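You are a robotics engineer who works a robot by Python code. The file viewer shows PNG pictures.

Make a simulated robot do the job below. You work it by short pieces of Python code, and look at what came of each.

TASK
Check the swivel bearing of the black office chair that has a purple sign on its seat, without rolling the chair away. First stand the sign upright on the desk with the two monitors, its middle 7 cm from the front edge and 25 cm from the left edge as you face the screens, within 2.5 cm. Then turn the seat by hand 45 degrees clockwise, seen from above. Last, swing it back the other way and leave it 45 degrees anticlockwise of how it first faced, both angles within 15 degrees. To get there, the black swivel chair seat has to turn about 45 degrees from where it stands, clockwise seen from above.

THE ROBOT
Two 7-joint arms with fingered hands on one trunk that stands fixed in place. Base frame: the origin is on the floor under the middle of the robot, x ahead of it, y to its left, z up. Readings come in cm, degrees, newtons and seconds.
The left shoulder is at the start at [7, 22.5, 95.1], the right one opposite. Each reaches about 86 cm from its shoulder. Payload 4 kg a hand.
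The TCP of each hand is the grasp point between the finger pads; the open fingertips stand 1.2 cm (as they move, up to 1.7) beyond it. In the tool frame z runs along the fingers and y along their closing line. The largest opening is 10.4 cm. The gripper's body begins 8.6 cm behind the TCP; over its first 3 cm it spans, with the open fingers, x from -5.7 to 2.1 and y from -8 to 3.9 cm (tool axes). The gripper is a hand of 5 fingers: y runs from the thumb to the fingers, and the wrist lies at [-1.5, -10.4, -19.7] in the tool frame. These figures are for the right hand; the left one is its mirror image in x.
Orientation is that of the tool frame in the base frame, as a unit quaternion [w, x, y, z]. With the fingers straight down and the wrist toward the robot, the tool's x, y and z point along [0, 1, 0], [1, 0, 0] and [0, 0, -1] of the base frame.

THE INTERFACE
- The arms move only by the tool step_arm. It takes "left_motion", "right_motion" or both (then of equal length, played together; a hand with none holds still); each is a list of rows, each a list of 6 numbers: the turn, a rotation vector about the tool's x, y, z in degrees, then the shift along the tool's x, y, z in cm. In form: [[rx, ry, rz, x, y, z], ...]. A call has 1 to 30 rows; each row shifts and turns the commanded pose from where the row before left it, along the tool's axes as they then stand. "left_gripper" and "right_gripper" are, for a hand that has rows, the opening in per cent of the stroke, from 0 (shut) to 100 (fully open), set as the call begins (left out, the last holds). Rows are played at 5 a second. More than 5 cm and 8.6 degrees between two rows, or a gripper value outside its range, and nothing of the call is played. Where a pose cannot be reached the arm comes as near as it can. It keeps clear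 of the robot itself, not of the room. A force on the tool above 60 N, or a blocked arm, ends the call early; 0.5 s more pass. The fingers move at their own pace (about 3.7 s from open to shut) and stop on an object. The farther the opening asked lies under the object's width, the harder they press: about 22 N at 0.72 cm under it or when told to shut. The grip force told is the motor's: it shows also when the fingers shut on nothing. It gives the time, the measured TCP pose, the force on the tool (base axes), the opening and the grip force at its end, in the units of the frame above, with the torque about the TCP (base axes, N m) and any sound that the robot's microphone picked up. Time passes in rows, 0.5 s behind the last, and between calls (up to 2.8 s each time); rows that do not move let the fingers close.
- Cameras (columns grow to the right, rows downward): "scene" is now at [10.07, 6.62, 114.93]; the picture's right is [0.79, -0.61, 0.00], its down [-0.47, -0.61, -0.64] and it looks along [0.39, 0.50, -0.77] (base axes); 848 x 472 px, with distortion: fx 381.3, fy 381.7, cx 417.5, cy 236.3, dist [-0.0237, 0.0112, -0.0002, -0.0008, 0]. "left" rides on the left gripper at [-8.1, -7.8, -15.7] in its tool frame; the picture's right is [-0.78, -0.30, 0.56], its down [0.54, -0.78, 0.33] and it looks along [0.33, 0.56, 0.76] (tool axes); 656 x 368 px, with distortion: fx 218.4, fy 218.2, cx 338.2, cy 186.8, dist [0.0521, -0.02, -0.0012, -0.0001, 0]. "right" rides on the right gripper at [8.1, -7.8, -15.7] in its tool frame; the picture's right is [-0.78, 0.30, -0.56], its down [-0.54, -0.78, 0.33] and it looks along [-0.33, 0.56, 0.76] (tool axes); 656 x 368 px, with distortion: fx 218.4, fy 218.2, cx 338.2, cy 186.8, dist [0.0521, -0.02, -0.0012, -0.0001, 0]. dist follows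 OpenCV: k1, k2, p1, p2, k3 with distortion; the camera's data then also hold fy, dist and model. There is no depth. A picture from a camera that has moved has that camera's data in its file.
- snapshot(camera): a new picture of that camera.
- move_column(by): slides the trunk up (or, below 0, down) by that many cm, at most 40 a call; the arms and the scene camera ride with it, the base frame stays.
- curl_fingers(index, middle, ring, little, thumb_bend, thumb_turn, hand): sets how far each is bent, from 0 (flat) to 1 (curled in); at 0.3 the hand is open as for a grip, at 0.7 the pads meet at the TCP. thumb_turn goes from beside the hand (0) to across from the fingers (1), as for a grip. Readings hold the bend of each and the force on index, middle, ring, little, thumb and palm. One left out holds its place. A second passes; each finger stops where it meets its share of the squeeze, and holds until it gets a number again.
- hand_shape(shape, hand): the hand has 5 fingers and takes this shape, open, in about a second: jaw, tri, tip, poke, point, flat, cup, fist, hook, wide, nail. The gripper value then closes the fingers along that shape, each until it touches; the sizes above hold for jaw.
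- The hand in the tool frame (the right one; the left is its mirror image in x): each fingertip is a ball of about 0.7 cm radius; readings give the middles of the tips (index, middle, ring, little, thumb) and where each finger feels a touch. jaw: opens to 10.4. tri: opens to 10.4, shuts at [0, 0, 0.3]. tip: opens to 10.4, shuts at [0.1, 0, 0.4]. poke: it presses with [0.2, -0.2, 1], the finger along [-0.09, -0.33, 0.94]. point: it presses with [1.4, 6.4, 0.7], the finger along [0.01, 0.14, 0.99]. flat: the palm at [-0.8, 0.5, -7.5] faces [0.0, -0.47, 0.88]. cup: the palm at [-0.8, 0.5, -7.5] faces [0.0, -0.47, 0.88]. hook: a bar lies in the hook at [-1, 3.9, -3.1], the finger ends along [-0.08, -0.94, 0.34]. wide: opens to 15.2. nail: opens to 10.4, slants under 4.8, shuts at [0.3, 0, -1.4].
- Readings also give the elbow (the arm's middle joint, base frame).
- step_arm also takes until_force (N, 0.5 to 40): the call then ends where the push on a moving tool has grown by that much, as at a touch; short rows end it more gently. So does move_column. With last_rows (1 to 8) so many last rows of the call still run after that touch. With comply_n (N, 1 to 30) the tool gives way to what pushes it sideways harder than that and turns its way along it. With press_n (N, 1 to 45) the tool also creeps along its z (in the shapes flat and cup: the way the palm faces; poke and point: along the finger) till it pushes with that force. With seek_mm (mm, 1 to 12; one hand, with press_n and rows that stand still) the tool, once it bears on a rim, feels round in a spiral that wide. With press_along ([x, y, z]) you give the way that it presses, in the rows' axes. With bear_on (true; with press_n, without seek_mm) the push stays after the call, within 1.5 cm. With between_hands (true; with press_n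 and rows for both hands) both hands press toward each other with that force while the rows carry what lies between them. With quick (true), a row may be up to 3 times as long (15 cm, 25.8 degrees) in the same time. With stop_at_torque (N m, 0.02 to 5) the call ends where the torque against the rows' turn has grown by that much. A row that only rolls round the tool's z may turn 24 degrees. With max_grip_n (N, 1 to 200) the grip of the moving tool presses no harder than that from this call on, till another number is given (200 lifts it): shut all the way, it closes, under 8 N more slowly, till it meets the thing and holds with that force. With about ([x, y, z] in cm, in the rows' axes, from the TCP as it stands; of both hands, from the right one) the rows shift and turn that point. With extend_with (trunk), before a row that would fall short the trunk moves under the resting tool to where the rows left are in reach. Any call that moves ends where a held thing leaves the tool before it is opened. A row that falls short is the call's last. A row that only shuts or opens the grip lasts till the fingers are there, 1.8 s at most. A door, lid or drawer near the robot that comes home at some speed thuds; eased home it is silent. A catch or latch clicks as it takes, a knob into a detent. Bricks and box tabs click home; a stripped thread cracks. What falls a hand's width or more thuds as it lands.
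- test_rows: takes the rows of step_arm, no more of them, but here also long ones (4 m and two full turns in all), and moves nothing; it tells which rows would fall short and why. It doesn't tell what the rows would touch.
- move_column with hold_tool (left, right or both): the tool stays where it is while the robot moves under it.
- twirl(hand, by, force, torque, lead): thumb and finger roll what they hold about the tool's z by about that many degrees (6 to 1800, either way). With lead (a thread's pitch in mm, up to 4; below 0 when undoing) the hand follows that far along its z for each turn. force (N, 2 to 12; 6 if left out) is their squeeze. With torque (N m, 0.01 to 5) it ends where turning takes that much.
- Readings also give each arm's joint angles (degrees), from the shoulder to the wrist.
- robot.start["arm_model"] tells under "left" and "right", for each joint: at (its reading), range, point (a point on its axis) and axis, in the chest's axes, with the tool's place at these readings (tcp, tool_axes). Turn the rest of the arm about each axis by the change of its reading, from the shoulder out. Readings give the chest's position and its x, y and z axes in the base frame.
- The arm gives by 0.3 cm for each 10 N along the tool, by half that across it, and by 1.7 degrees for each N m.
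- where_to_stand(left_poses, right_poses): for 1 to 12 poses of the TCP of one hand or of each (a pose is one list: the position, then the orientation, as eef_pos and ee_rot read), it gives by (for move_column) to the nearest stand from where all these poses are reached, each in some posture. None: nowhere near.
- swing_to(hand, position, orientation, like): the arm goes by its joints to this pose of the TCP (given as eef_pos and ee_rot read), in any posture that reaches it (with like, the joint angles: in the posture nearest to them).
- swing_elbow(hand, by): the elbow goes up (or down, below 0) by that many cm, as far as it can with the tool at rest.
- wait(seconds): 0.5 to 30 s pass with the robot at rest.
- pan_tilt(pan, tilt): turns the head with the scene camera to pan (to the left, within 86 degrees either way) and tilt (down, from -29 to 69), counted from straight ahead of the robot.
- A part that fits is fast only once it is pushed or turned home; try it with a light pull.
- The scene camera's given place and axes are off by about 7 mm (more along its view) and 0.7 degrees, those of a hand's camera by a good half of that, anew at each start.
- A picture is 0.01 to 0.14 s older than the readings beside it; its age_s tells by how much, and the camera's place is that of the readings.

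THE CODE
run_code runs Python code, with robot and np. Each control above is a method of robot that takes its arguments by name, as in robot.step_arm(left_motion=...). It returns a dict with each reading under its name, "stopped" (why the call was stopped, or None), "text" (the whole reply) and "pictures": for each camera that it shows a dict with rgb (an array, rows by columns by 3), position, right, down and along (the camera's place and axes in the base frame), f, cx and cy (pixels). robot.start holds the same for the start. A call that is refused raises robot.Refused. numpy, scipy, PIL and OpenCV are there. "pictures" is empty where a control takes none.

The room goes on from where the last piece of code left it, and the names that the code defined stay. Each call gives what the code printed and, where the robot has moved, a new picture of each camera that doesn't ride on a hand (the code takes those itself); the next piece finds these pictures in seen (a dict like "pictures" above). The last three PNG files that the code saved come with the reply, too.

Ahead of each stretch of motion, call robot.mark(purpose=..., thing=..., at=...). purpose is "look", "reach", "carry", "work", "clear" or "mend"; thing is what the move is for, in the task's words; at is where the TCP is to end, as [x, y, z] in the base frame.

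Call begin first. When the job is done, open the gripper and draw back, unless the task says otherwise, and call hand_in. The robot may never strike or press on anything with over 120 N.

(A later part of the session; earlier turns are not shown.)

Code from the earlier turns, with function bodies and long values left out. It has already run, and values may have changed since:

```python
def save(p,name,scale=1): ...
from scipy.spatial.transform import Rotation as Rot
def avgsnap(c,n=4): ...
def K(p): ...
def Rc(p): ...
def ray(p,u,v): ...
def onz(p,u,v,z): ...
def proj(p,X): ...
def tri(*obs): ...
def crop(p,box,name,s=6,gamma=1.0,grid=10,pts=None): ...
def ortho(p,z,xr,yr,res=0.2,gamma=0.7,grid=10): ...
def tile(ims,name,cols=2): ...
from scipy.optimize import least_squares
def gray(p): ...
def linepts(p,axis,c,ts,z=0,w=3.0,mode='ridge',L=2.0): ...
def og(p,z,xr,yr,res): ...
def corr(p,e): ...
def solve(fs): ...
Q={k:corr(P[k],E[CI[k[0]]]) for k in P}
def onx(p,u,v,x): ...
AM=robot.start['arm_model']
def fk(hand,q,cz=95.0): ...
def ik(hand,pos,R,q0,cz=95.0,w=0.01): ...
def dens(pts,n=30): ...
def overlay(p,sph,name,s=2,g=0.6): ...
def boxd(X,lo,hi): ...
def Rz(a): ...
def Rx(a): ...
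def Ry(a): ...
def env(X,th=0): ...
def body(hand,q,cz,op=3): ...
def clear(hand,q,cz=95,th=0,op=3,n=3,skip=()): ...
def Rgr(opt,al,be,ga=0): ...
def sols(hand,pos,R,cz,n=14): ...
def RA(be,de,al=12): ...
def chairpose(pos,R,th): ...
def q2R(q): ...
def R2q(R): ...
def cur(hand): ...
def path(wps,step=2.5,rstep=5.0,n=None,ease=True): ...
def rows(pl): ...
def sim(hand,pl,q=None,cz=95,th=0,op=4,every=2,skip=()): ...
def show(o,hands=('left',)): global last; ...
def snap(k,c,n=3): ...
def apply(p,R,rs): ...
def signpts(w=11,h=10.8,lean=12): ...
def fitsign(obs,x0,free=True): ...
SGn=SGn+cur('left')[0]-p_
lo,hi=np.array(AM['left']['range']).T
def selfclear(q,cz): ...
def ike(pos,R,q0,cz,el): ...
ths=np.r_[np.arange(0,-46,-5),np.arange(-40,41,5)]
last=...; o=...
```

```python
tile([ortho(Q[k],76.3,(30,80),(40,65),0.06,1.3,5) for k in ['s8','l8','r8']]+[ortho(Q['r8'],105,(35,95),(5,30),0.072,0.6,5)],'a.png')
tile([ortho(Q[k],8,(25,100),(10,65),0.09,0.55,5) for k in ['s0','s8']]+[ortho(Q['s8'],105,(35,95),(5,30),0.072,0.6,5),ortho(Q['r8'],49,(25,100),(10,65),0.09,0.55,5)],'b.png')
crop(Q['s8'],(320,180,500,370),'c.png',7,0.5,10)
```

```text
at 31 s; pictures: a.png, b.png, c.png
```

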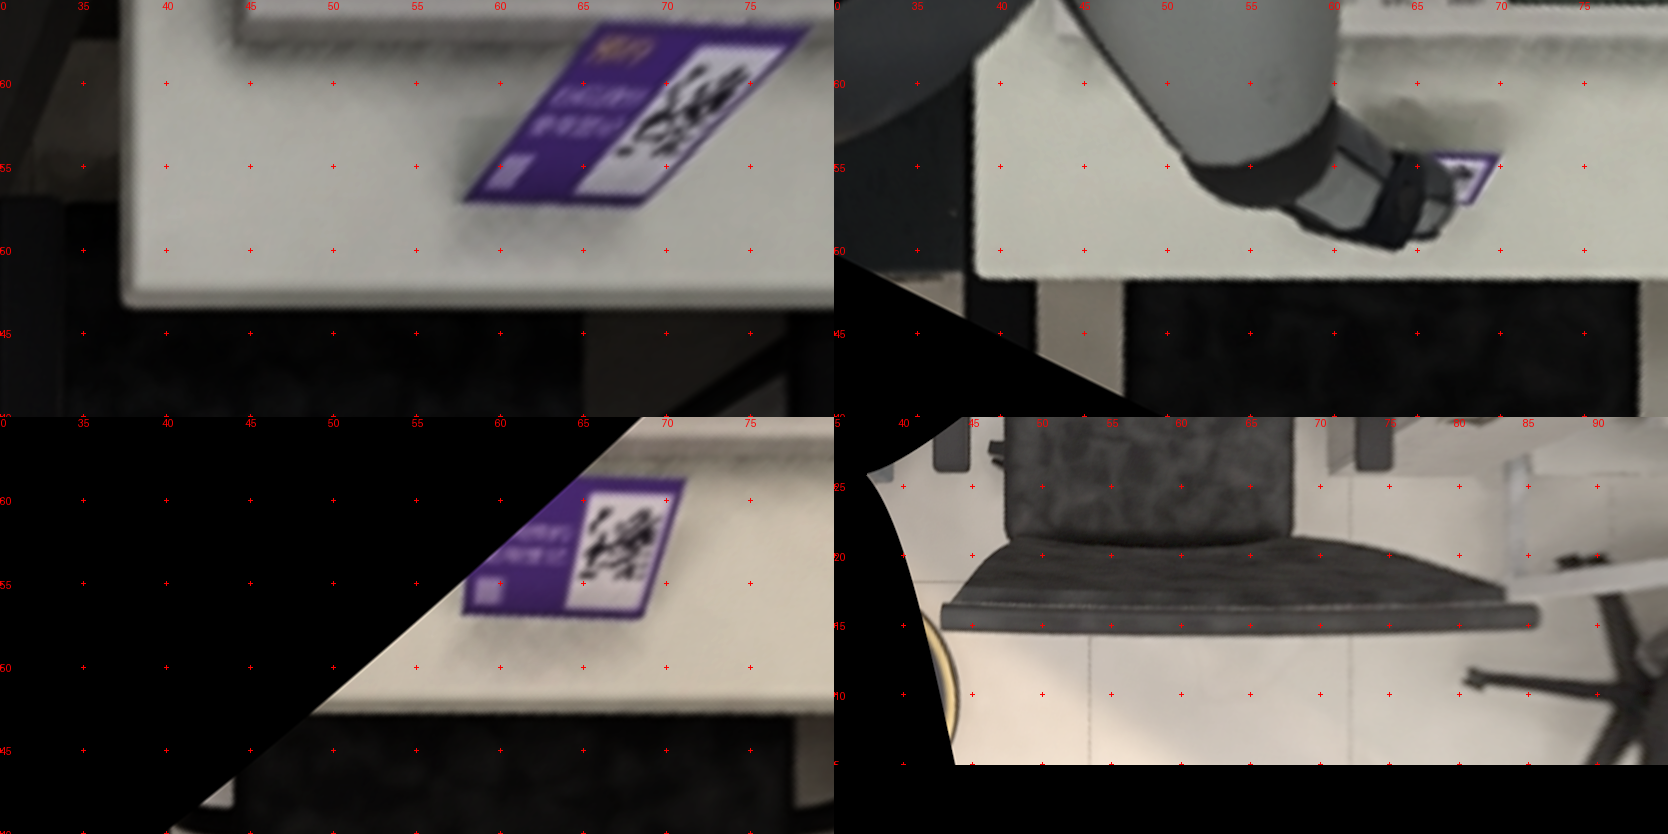

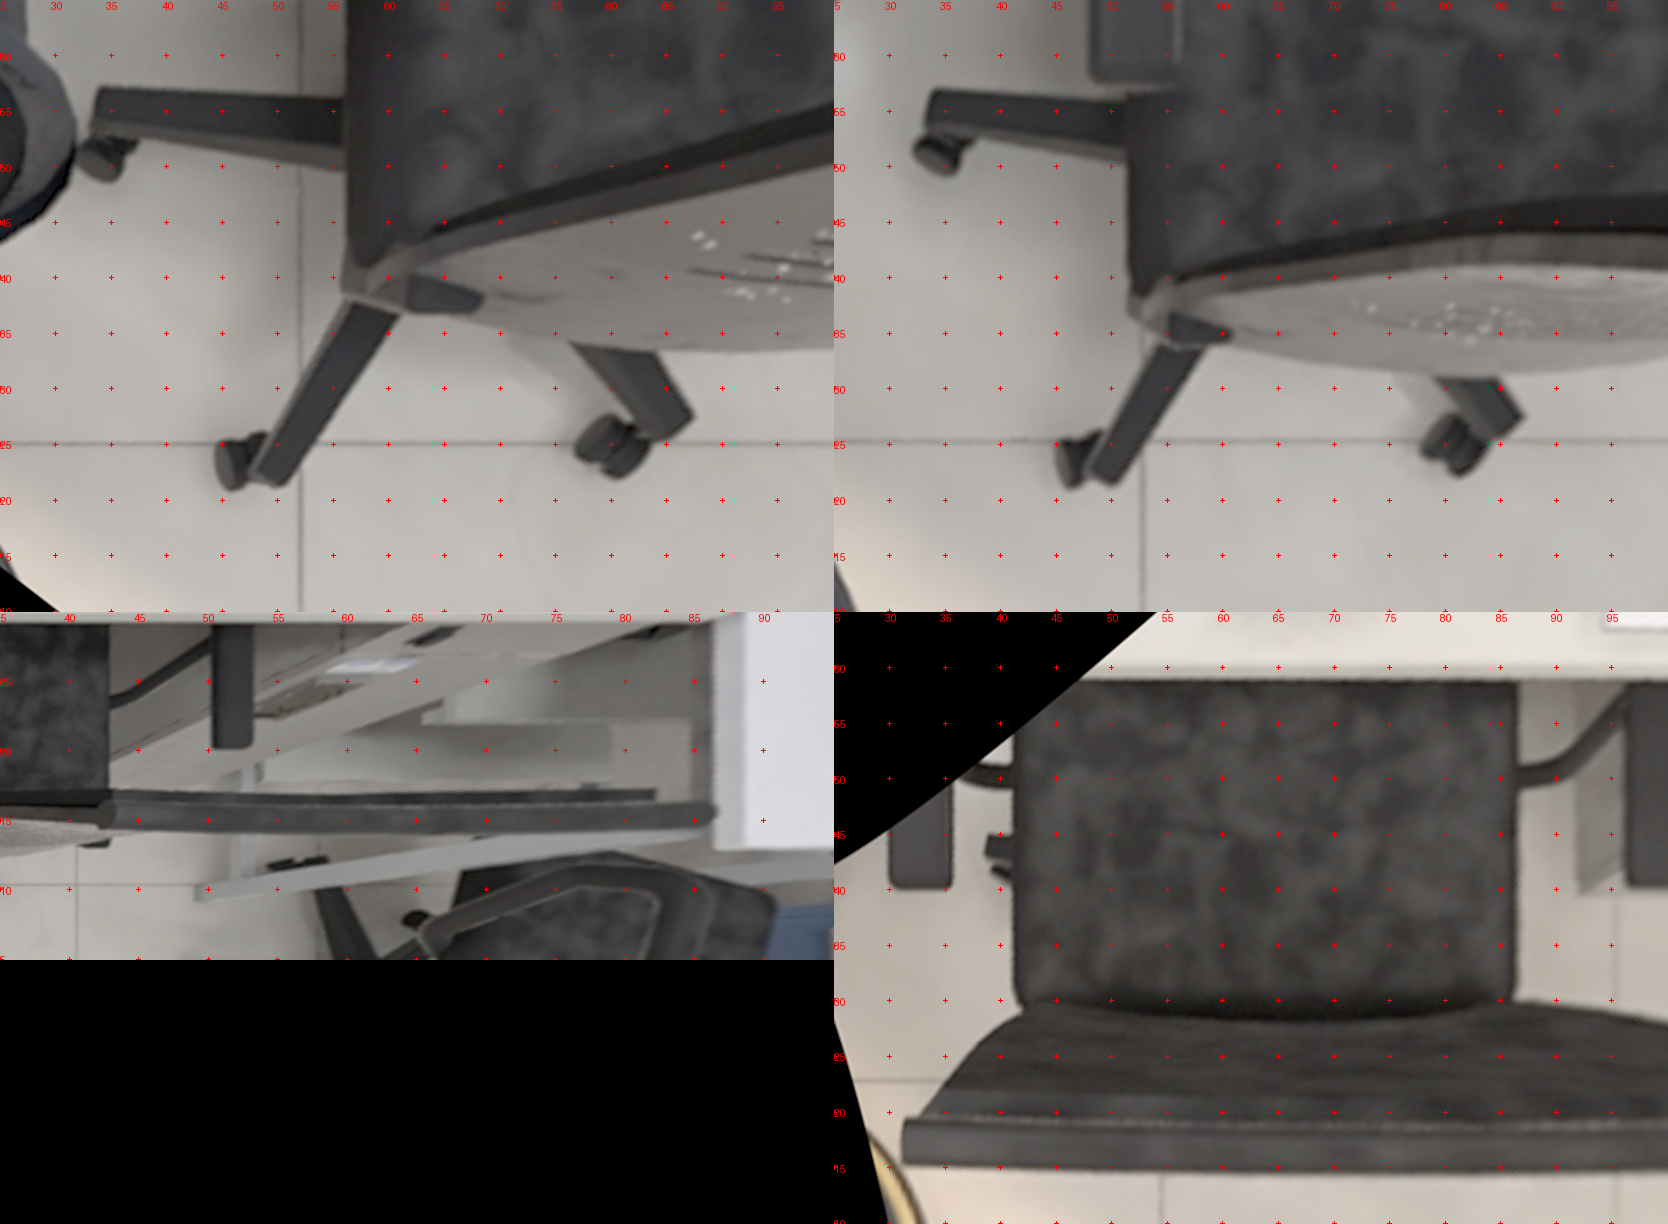

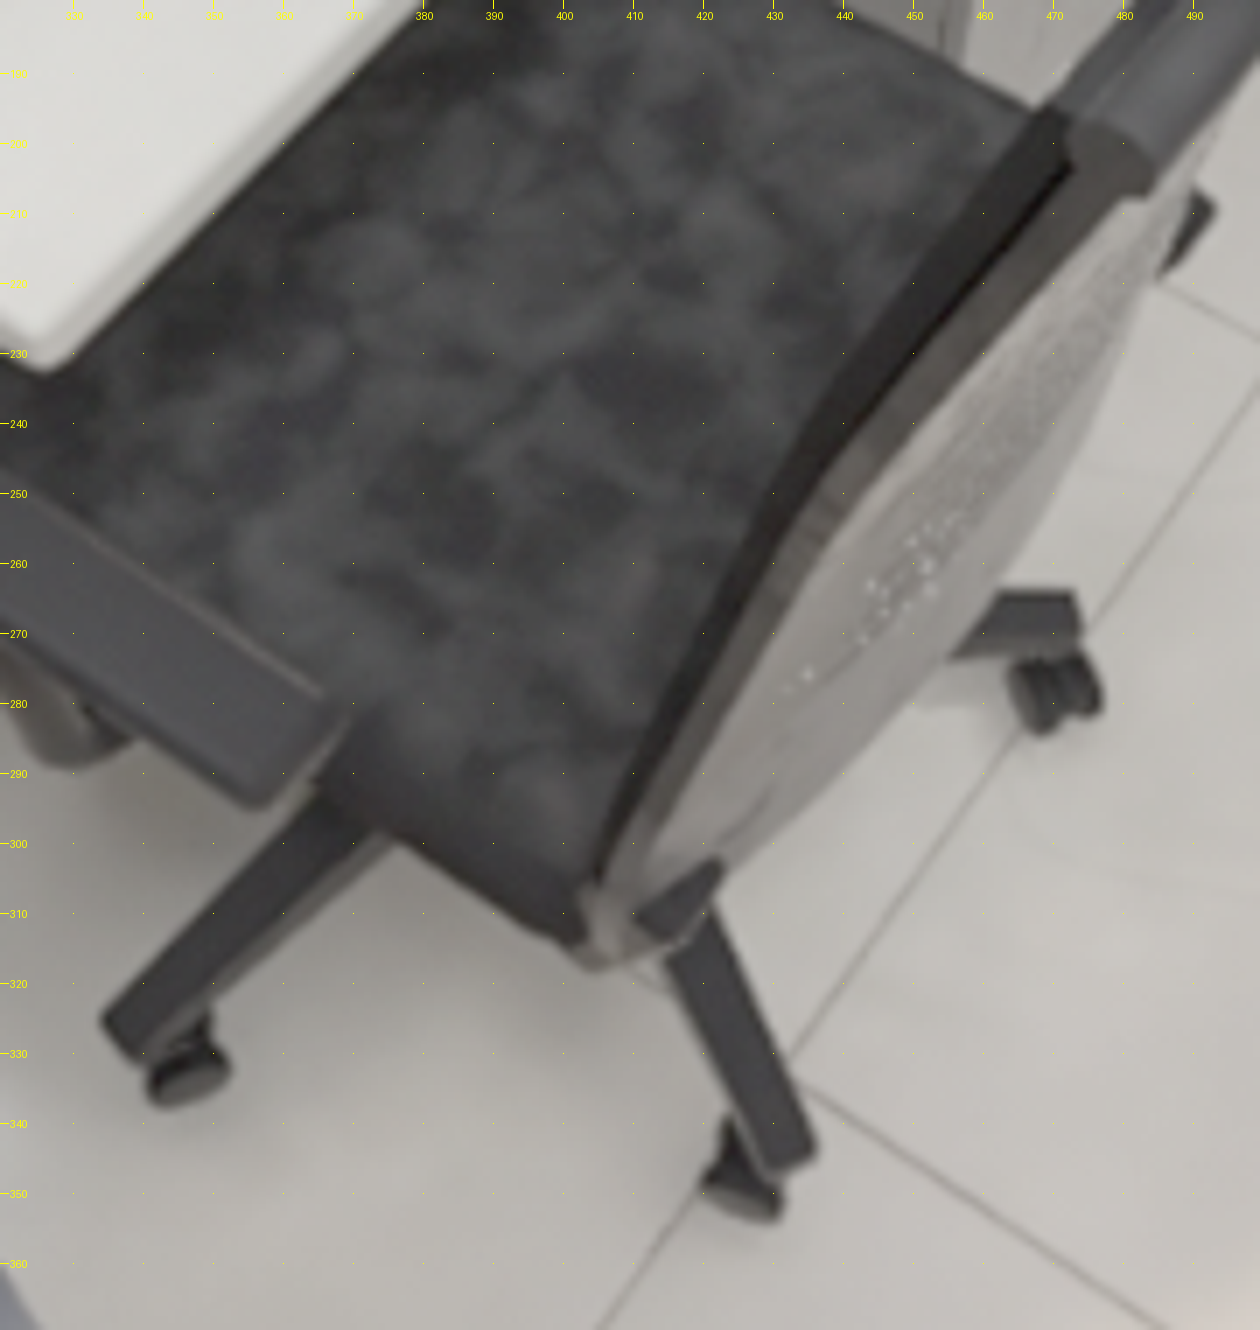

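```python
AX=np.array([64.25,49.4,0]);CZ=127.0
GB=np.array([46.3,16.9,102.6]);RB=Rgr('B',-19,15)@Rx(-3);ad=Rgr('B',-19,15)[:,2]
qB,e=ike(GB,RB,np.array([80,56,-82,122,80,-65,-33.]),CZ,np.array([25,50,122]));print(qB,e)
PB=GB-ad*8
qP,e=ik('left',PB,RB,qB,CZ);print(PB,qP,e)
qn=np.array(last['left_joint angles'])
for t in np.linspace(0,1,11):
    q=qn+(qP-qn)*t;f=fk('left',q,CZ);print(f[0].round(0),f[2][3].round(0),f[2][5].round(0),clear('left',q,CZ,op=6,n=2),selfclear(q,CZ))
```

```text
[ 75.17  54.59 -77.65 119.08  81.88 -69.64 -34.14] 0.001472855864531182
[ 44.23  14.38 109.91] [ 83.55  51.34 -73.59 122.75  88.74 -77.4  -26.38] 0.004715500789062074
[ 62.  54. 116.] [ 20.  53. 128.] [ 50.  48. 134.] [(31.7, 'panel', 'tip'), (34.6, 'back', 'th')] 27.9
[ 62.  48. 115.] [ 21.  52. 128.] [ 51.  44. 134.] [(29.0, 'back', 'th'), (32.1, 'panel', 'tip')] 27.7
[ 62.  43. 114.] [ 22.  52. 128.] [ 51.  41. 133.] [(24.1, 'back', 'th'), (33.4, 'panel', 'tip')] 27.4
[ 60.  38. 113.] [ 23.  51. 128.] [ 50.  38. 133.] [(20.0, 'back', 'th'), (35.3, 'panel', 'tip')] 27.1
[ 58.  34. 112.] [ 24.  51. 128.] [ 50.  34. 133.] [(16.6, 'back', 'th'), (35.9, 'desk', 'tip')] 26.6
[ 56.  29. 112.] [ 25.  50. 127.] [ 49.  31. 133.] [(12.5, 'back', 'tip'), (37.1, 'desk', 'tip')] 25.7
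[ 54.  26. 111.] [ 26.  50. 127.] [ 48.  28. 132.] [(8.0, 'back', 'tip'), (38.8, 'desk', 'tip')] 24.5
[ 52.  23. 111.] [ 27.  49. 127.] [ 46.  26. 132.] [(4.3, 'back', 'tip'), (40.3, 'desk', 'th')] 23.3
[ 49.  20. 110.] [ 27.  48. 126.] [ 45.  23. 132.] [(2.2, 'back', 'tip'), (41.3, 'desk', 'th')] 20.8
[ 47.  17. 110.] [ 28.  48. 126.] [ 43.  21. 132.] [(1.9, 'back', 'tip'), (42.6, 'desk', 'th')] 17.6
[ 44.  14. 110.] [ 29.  47. 125.] [ 41.  19. 131.] [(3.0, 'back', 'tip'), (42.6, 'ltable', 'elb')] 15.2
at 31 s; pictures: none, as the robot has not moved
```

```python
PB=np.array([44.0,14.5,113.0]);qP,e=ik('left',PB,RB,qP,CZ);print(qP,e)
robot.mark(purpose="reach",thing="backrest of the black office chair",at=GB.tolist())
o=robot.swing_to(hand='left',position=PB.tolist(),orientation=R2q(RB),like=qP.tolist());show(o)
snap('l9','left');snap('s9','scene');snap('r9','right')
BAR=np.array([[42.7,15.5,105],[86,15.5,105],GB])
crop(Q['l9'],(0,0,656,368),'a.png',2,0.5,40,BAR)
crop(Q['r9'],(0,100,360,368),'b.png',3,0.5,40,BAR)
tp=[cur('left'),(GB-ad*5,RB)]+[chairpose(GB,RB,t) for t in np.r_[np.arange(0,-46,-5),np.arange(-40,46,5)]]
print(len(tp),robot.test_rows(left_motion=rows(tp))['text'])
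```

```text
[ 86.95  50.93 -71.41 122.11  92.85 -80.44 -25.94] 0.0018664630758734868
t 34.1 stopped None chest [-0.05, -0.06, 127.17]
  left eef_pos [44.03, 14.58, 113.03]
  left ee_rot [-0.139, 0.981, -0.027, 0.132]
  left contact_force [0.1, 0.3, 0.5]
  left torque [0.04, -0.02, 0.01]
  left grip_width 5.97
  left grasp_force 0.0
  left finger forces [0.0, 0.0, 0.0, 0.1, 0.0, 0.1]
  left joint angles [85.4, 50.9, -70.0, 122.5, 92.0, -81.1, -26.2]
  left elbow [29.03, 46.89, 126.41]
30 every row is in reach
left fingertips at the last pose, as now bent (base frame): [[76.4, 11.0, 100.8], [77.7, 12.1, 101.2], [79.0, 13.0, 101.9], [80.2, 13.3, 103.3], [71.8, 16.5, 103.1]]
at 34 s; pictures: scene, a.png, b.png
```

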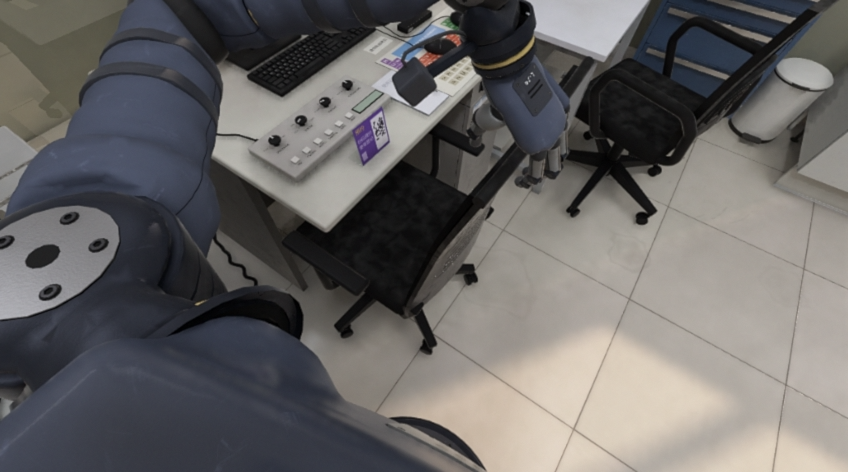

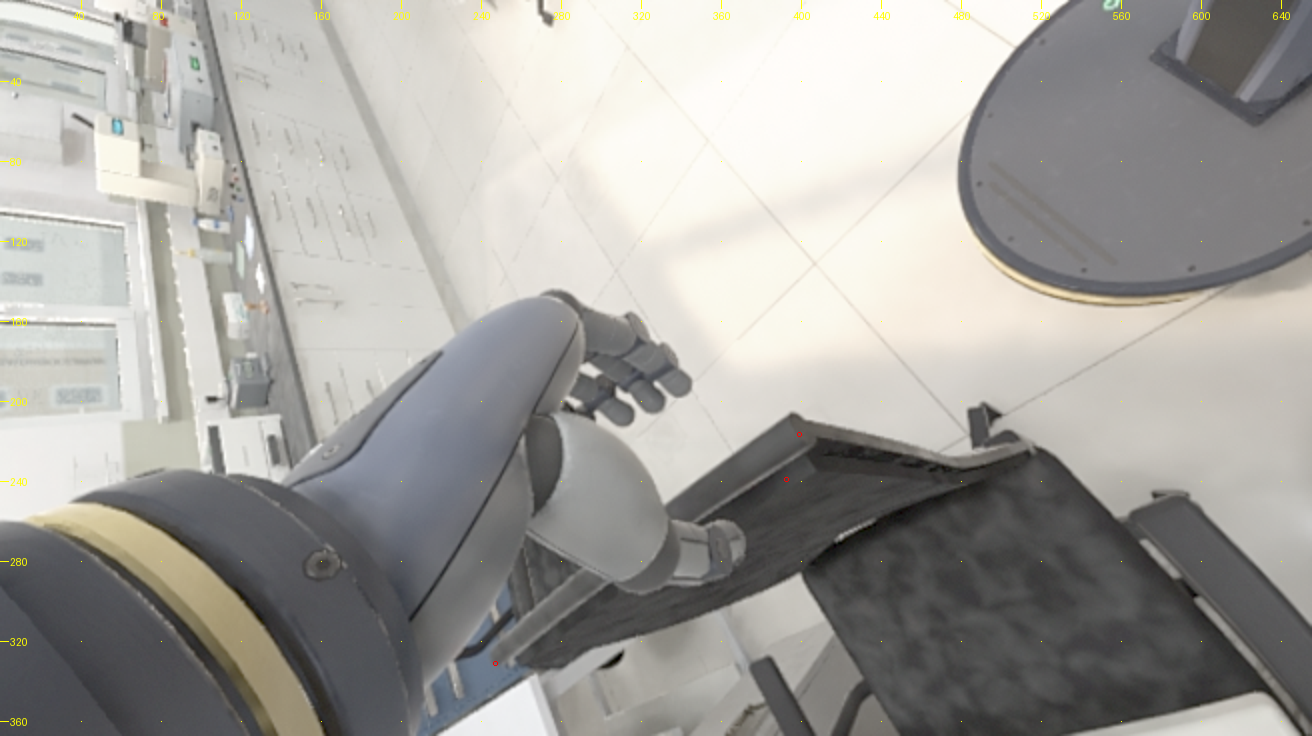

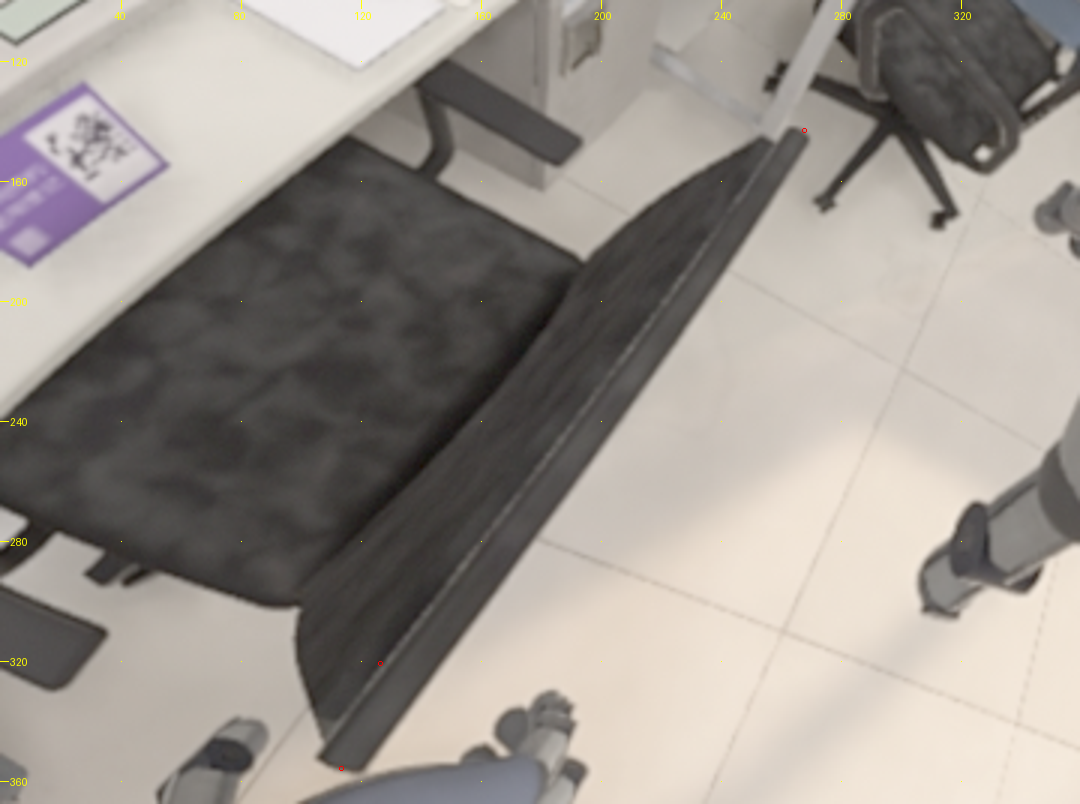

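```python
GB=np.array([46.3,16.7,102.6])
pl=path([cur('left'),(GB,RB)],1.0,4)
o=robot.step_arm(left_motion=rows(pl),until_force=5);show(o)
snap('l10','left');snap('s10','scene');snap('r10','right')
crop(Q['l10'],(240,100,480,340),'a.png',4,0.5,20,BAR)
crop(Q['s10'],(400,90,580,260),'b.png',5,0.5,20,BAR)
crop(Q['r10'],(60,250,200,368),'c.png',6,0.5,20,BAR)
```

```text
t 38.8 stopped None chest [-0.04, -0.04, 127.17]
  left eef_pos [46.19, 16.68, 102.47]
  left ee_rot [-0.136, 0.982, -0.025, 0.126]
  left contact_force [0.4, -0.2, -0.5]
  left torque [0.02, 0.02, -0.01]
  left grip_width 5.97
  left grasp_force 0.1
  left finger forces [0.0, 0.1, 0.0, 0.0, 0.0, 0.0]
  left joint angles [72.8, 54.3, -75.2, 119.2, 81.2, -70.6, -34.2]
  left elbow [27.36, 48.19, 121.56]
  >> left joints allow a turn about the tool's z of: [170.0, -100.0]
at 39 s; pictures: scene, a.png, b.png, c.png
```

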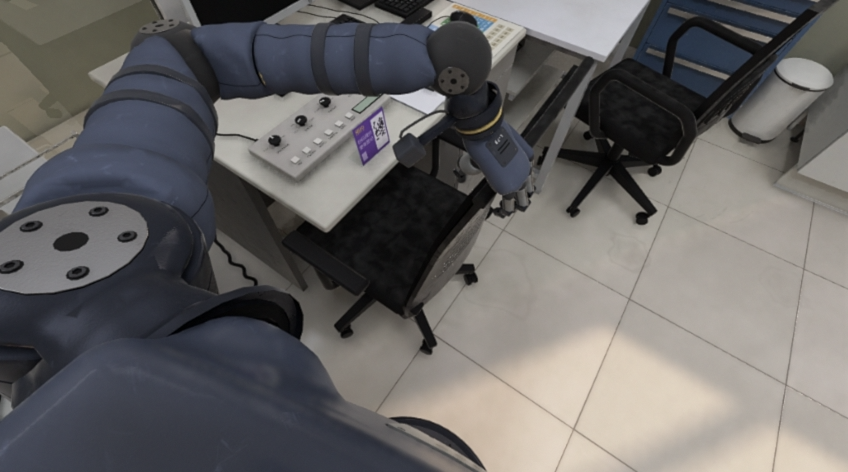

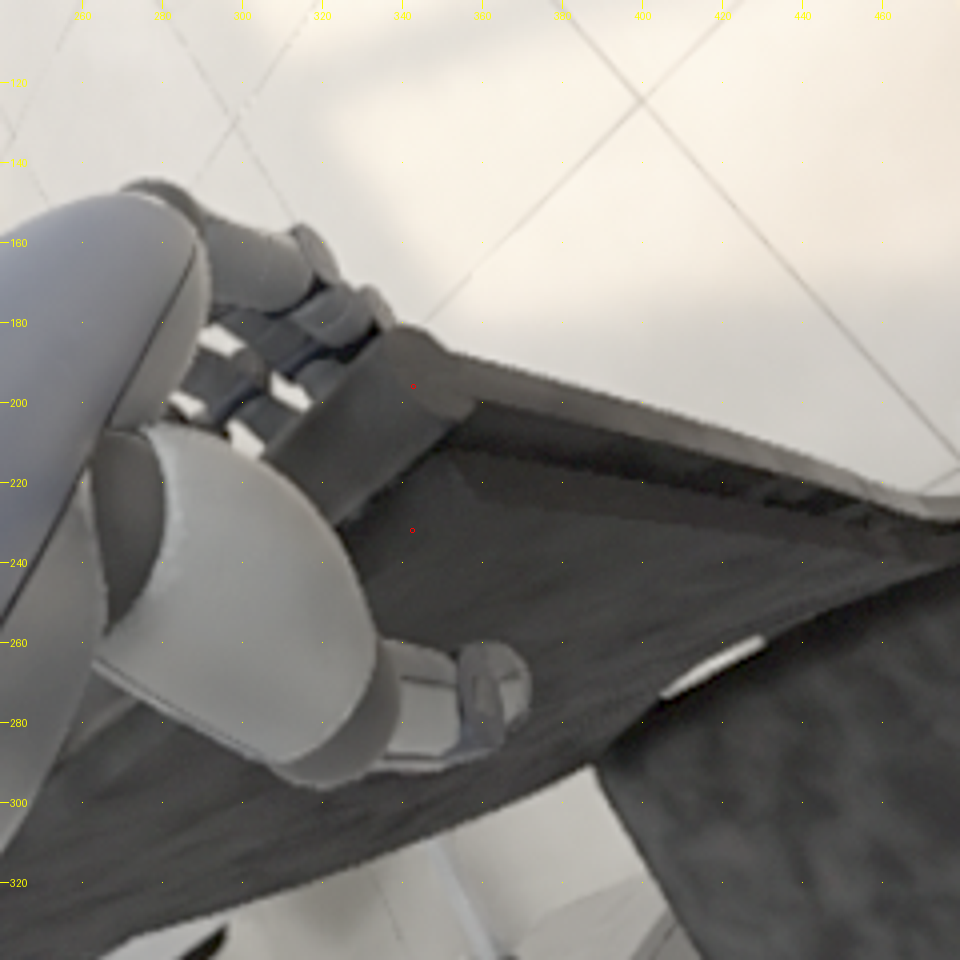

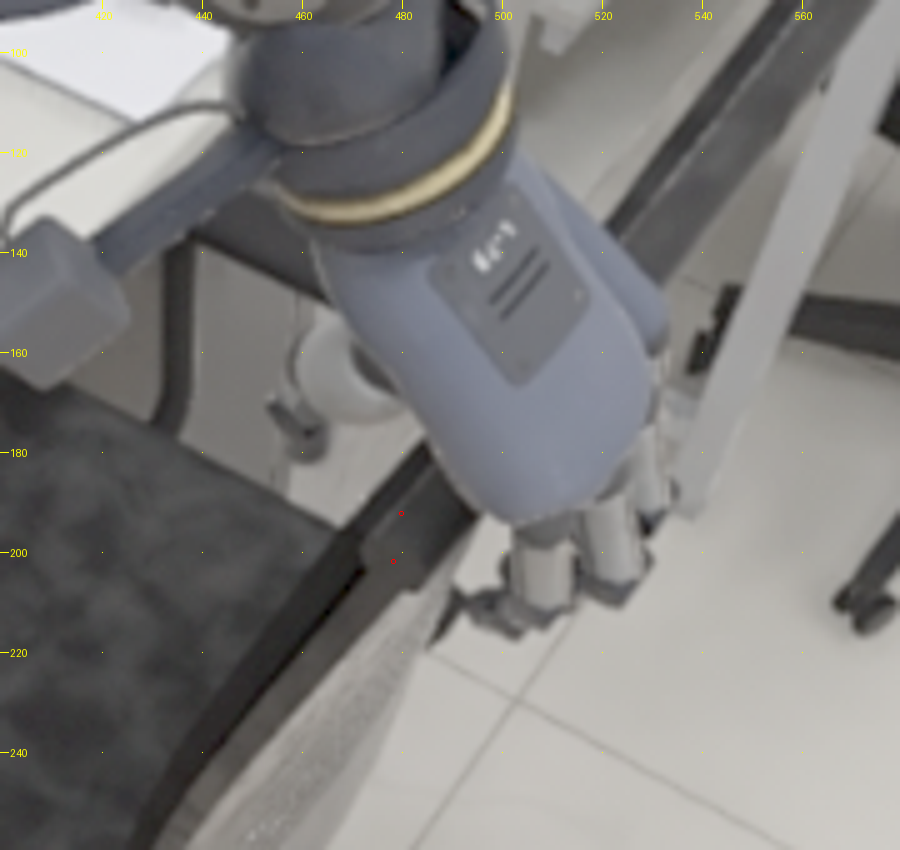

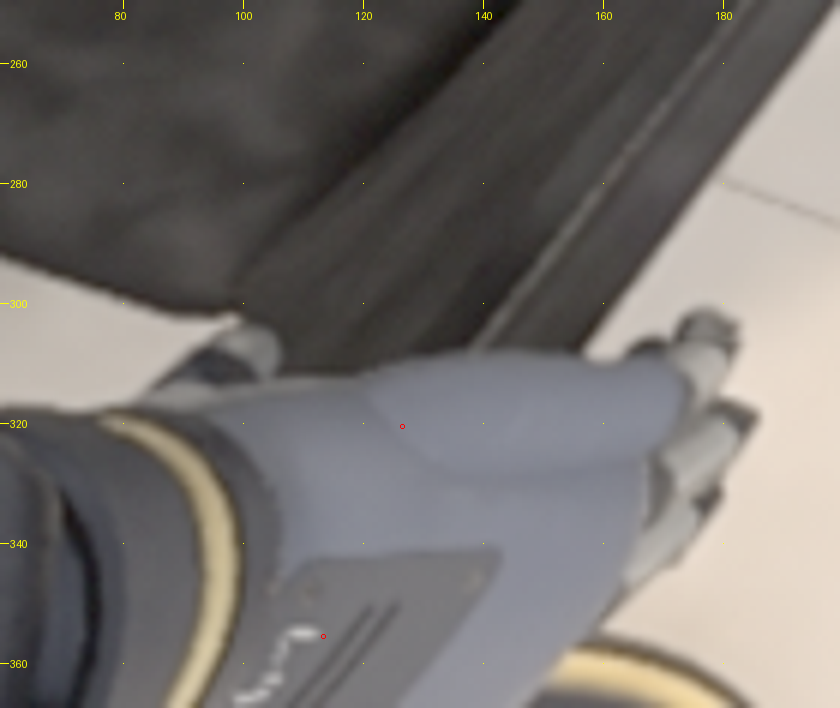

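```python
o=robot.step_arm(left_motion=[[0]*6]*2,left_gripper=0);show(o);print(o['left_fingertips'])
snap('s11','scene');snap('l11','left')
crop(Q['l11'],(240,100,480,340),'a.png',3,0.5,20,BAR)
```

```text
t 41.2 stopped None chest [-0.08, -0.05, 127.08]
  left eef_pos [46.09, 16.44, 102.54]
  left ee_rot [-0.136, 0.983, -0.024, 0.124]
  left contact_force [-0.7, -3.1, 0.1]
  left torque [0.02, 0.03, -0.13]
  left grip_width 1.88
  left grasp_force 22.0
  left finger forces [12.4, 6.5, 3.2, 1.8, 21.1, 0.0]
  left joint angles [72.8, 54.1, -75.2, 119.1, 81.3, -70.7, -34.0]
  left elbow [27.03, 48.3, 121.31]
  >> left_mean force: [-0.08, -1.36, -0.12]
  >> left_touch: [[-0.57, 1.45, 0.53], [1.13, 1.35, 0.52], [2.78, 1.42, 0.15], [4.33, 1.26, -1.12], [0.01, -1.48, 0.28]]
  >> right_mean force: [0.0, -0.18, -0.21]
  >> left joints allow a turn about the tool's z of: [170.0, -100.0]
[[-0.54, 1.83, 0.34], [1.03, 1.78, 0.37], [2.76, 1.97, -0.03], [4.24, 1.76, -1.2], [0.06, -1.96, 0.3]]
at 41 s; pictures: scene, a.png
```

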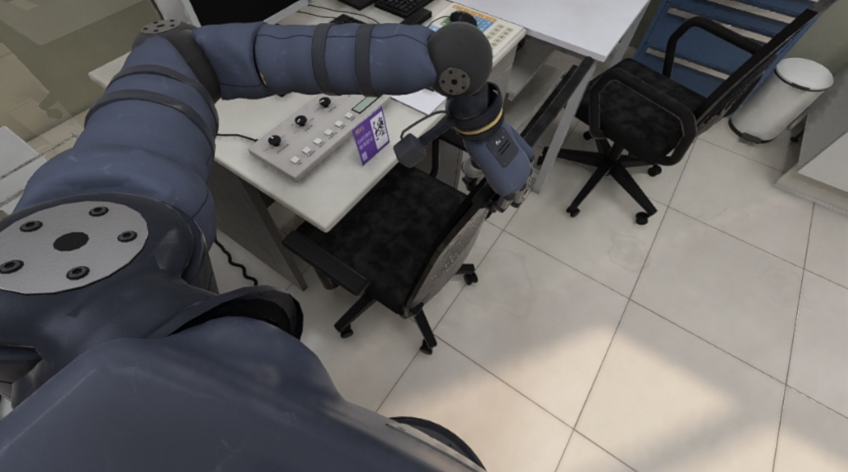

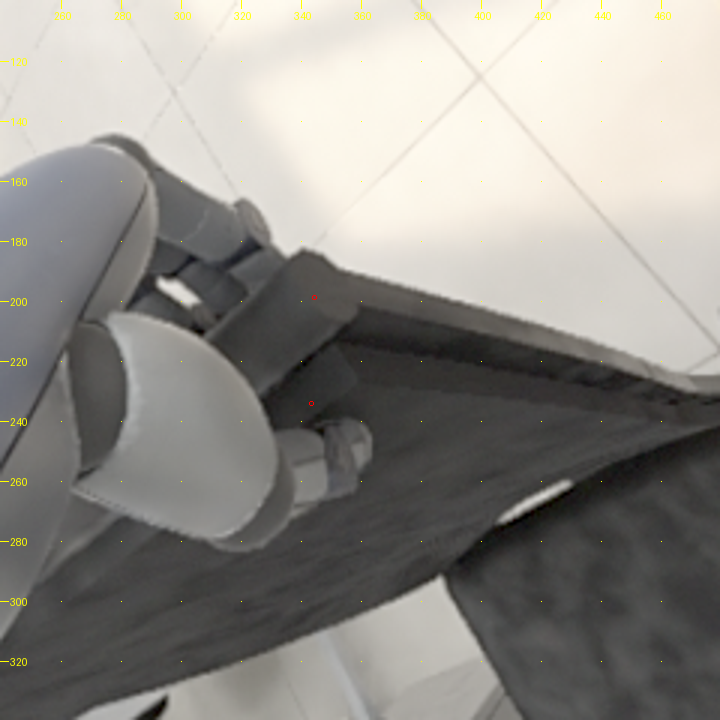

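```python
H0,HR0=cur('left')
def arc(t0,t1,n):
    t=np.linspace(0,1,n+1);t=t-0.6*np.sin(2*np.pi*t)/(2*np.pi)
    return [chairpose(H0,HR0,t0+(t1-t0)*u) for u in t]
CH=np.array([[42.7,15.5,105],[86,15.5,105],[33.2,36.1,63.5],[38,36.1,63.5],[33.2,62.4,63.5],[38,62.4,63.5],[90,36.1,63.5],[95.2,36.1,63.5]])
LEG=np.array([[33.7,55.5,8],[49.5,22.1,8],[86.1,26.5,8]])
def handang(): return np.degrees(Rot.from_matrix(cur('left')[1]@HR0.T).as_rotvec())
def look(k,th):
    snap('s'+k,'scene');snap('r'+k,'right');snap('l'+k,'left')
    pts=np.vstack([(CH-AX)@Rz(th).T+AX,LEG])
    crop(Q['s'+k],(180,0,680,400),'a.png',3,0.5,20,pts)
    crop(Q['r'+k],(0,0,400,368),'b.png',3,0.5,20,pts)
    crop(Q['l'+k],(0,0,656,368),'c.png',2,0.5,40,pts)
    print('hand turned',handang())
robot.mark(purpose="work",thing="seat of the black office chair, 45 degrees clockwise",at=chairpose(H0,HR0,-45)[0].tolist())
o=robot.step_arm(left_motion=rows(arc(0,-15,13)));show(o)
look('12',-15)
```

```text
t 44.1 stopped None chest [-0.13, -0.06, 127.08]
  left eef_pos [38.33, 22.31, 102.5]
  left ee_rot [-0.117, 0.971, -0.153, 0.14]
  left contact_force [-0.2, -2.8, 1.3]
  left torque [-0.01, 0.03, -0.17]
  left grip_width 1.81
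  left grasp_force 22.4
  left finger forces [12.2, 6.9, 3.2, 2.4, 21.7, 0.0]
  left joint angles [68.8, 71.7, -73.0, 131.5, 91.5, -68.7, -55.1]
  left elbow [18.56, 53.23, 123.33]
  >> left_touch: [[-0.61, 1.29, 0.43], [1.03, 1.42, 0.52], [2.82, 1.39, 0.18], [4.16, 1.32, -1.22], [0.02, -1.52, 0.23]]
  >> left joints allow a turn about the tool's z of: [190.0, -40.0]
hand turned [ -0.16   0.09 -15.13]
at 44 s; pictures: scene, a.png, b.png, c.png
```

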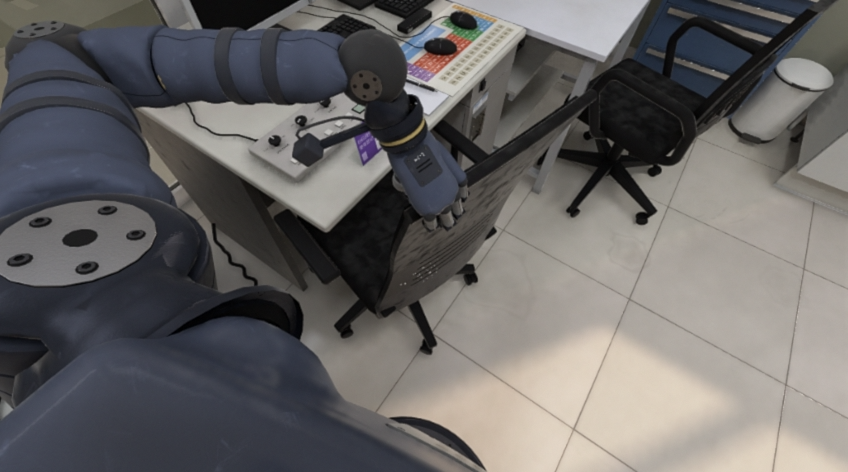

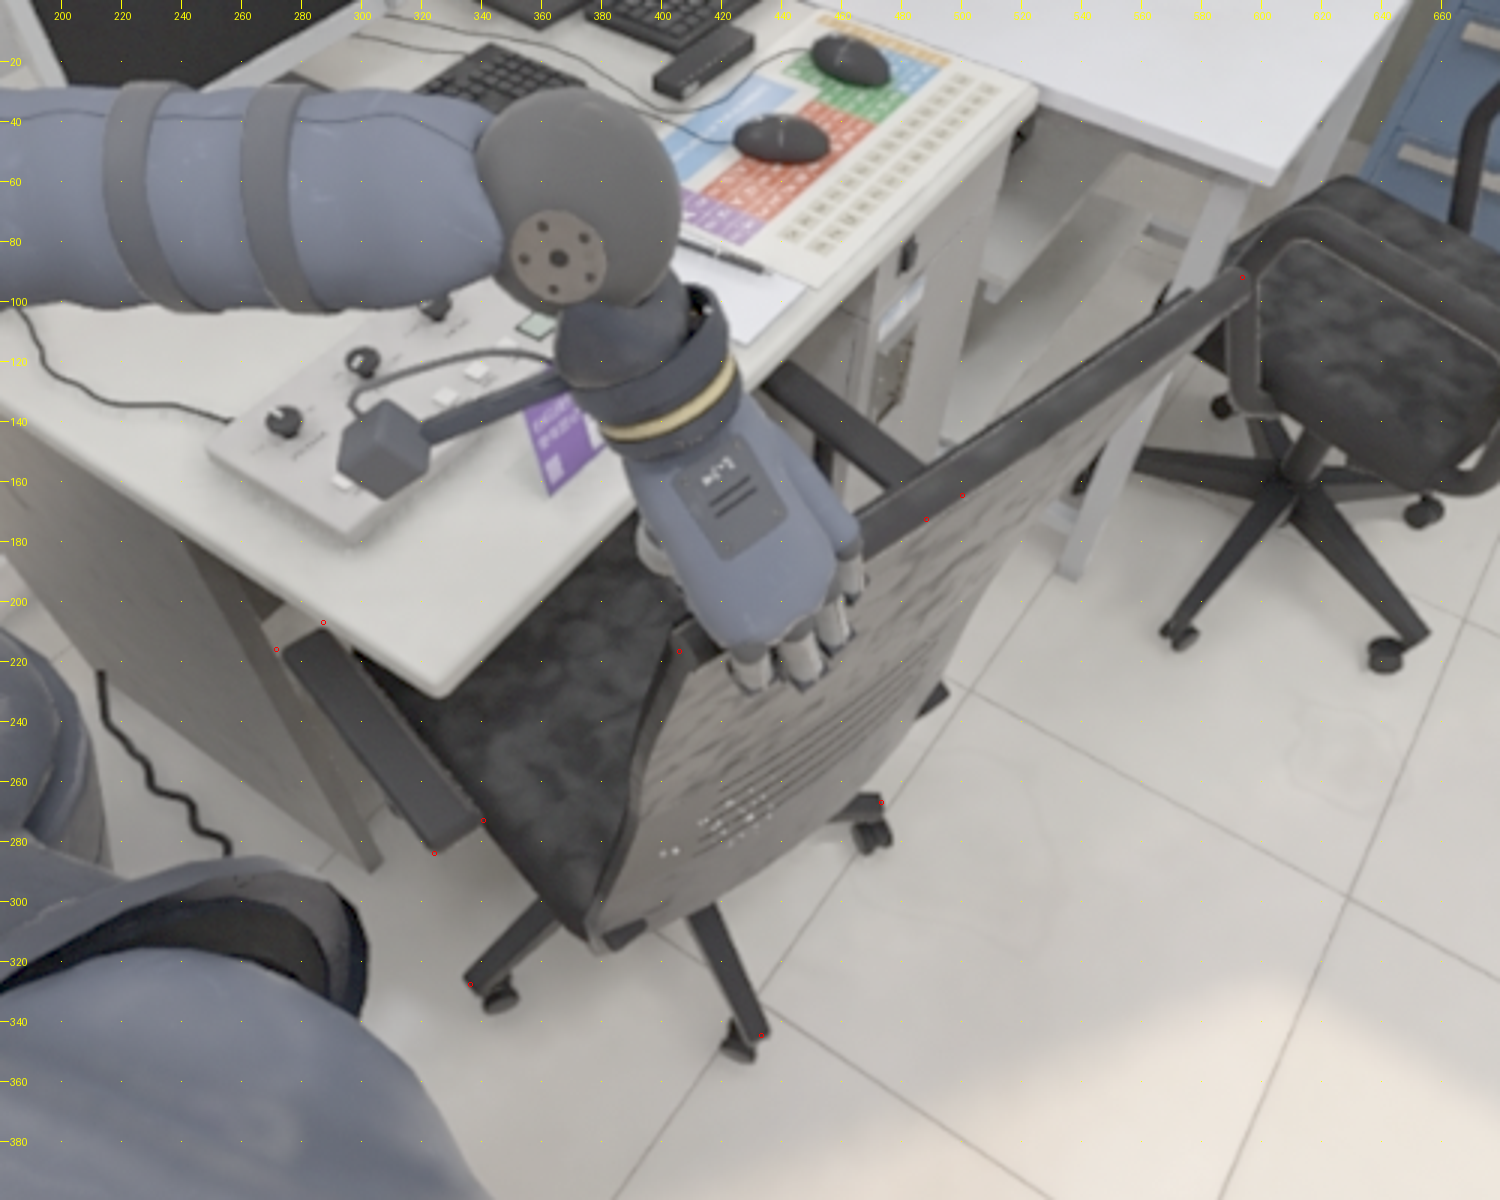

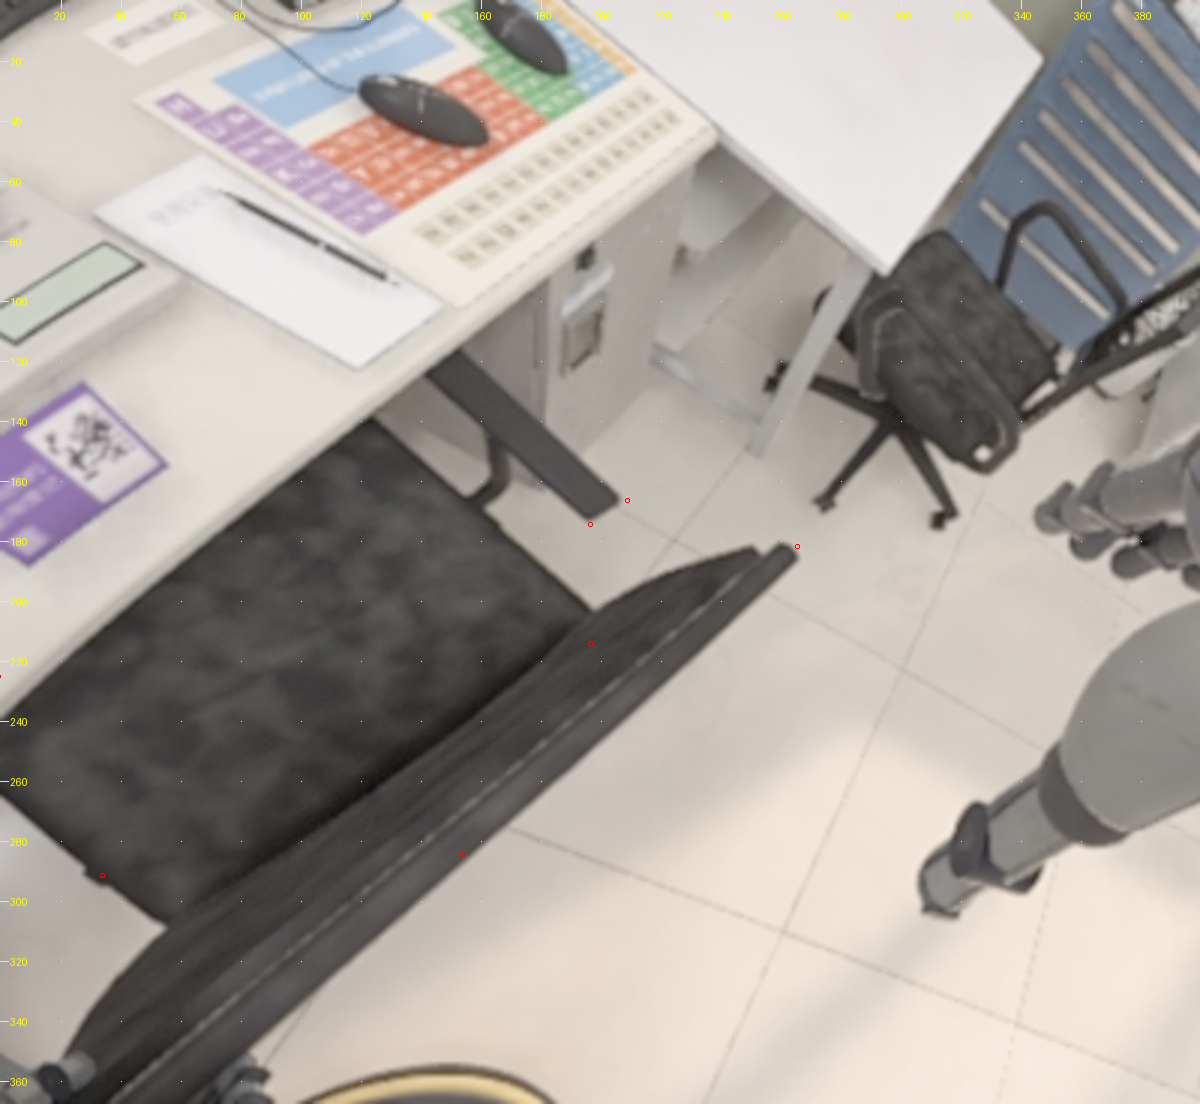

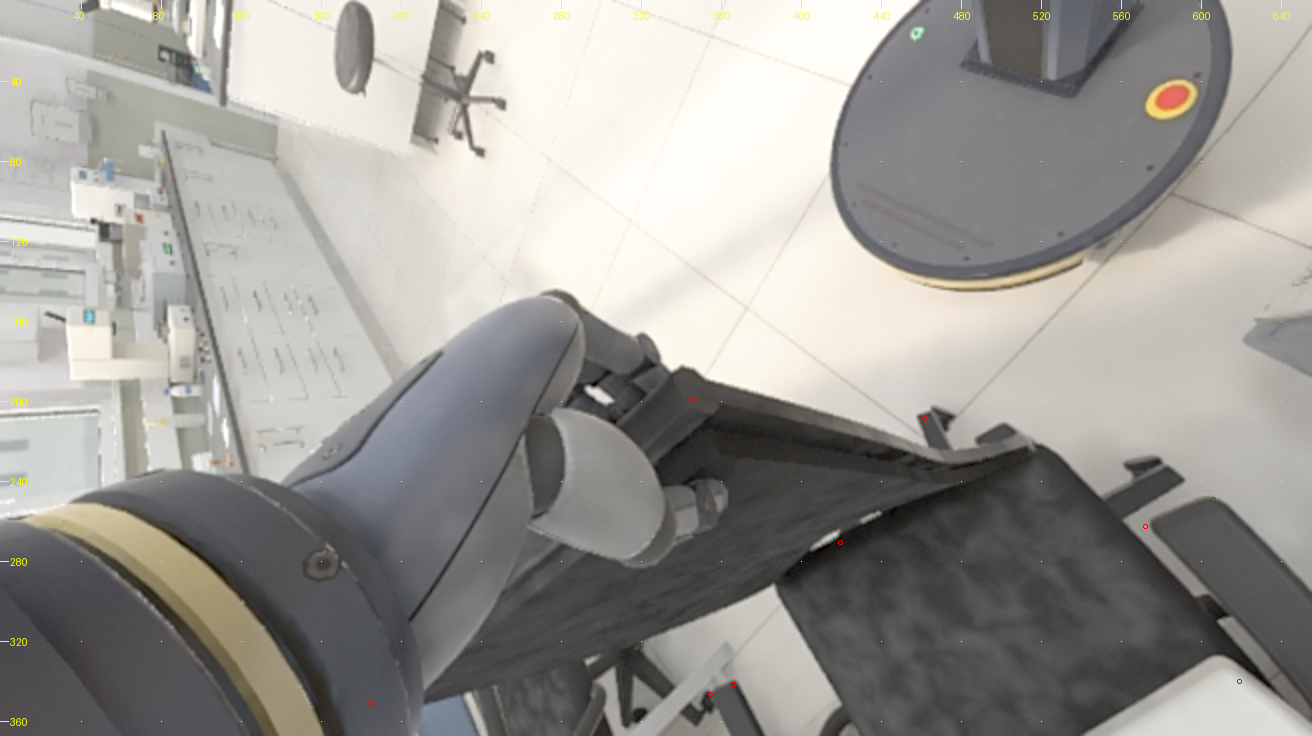

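```python
rs=rows(arc(-15,-45,22));t=robot.test_rows(left_motion=rs)['text'];print(t)
print('left table corner',tri((Q['l0'],503,343),(Q['l12'],622,170)))
if t.startswith('every row'):
    o=robot.step_arm(left_motion=rs);show(o)
    look('13',-45)
```

```text
every row is in reach
left fingertips at the last pose, as now bent (base frame): [[26.7, 38.3, 101.5], [27.8, 37.1, 101.9], [28.7, 35.7, 102.6], [29.2, 34.7, 104.2], [29.6, 40.4, 102.8]]
left table corner (array([10.73, 49.08,  1.51]), [0.12, 0.12])
t 49.0 stopped None chest [0.03, -0.02, 127.08]
  left eef_pos [28.08, 39.04, 102.51]
  left ee_rot [-0.077, 0.897, -0.402, 0.166]
  left contact_force [-0.8, -1.6, -0.2]
  left torque [0.02, 0.05, -0.18]
  left grip_width 1.9
  left grasp_force 21.4
  left finger forces [12.4, 7.0, 2.7, 1.8, 21.9, 0.0]
  left joint angles [66.5, 106.1, -77.1, 128.2, 114.3, -77.5, -125.0]
  left elbow [0.22, 54.62, 130.61]
  >> left_touch: [[-0.59, 1.31, 0.49], [1.12, 1.3, 0.39], [2.77, 1.23, 0.04], [4.32, 1.31, -1.3], [0.02, -1.51, 0.25]]
  >> left joints allow a turn about the tool's z of: [70.0, -120.0]
hand turned [ -0.05   0.1  -45.48]
at 49 s; pictures: scene, a.png, b.png, c.png
```

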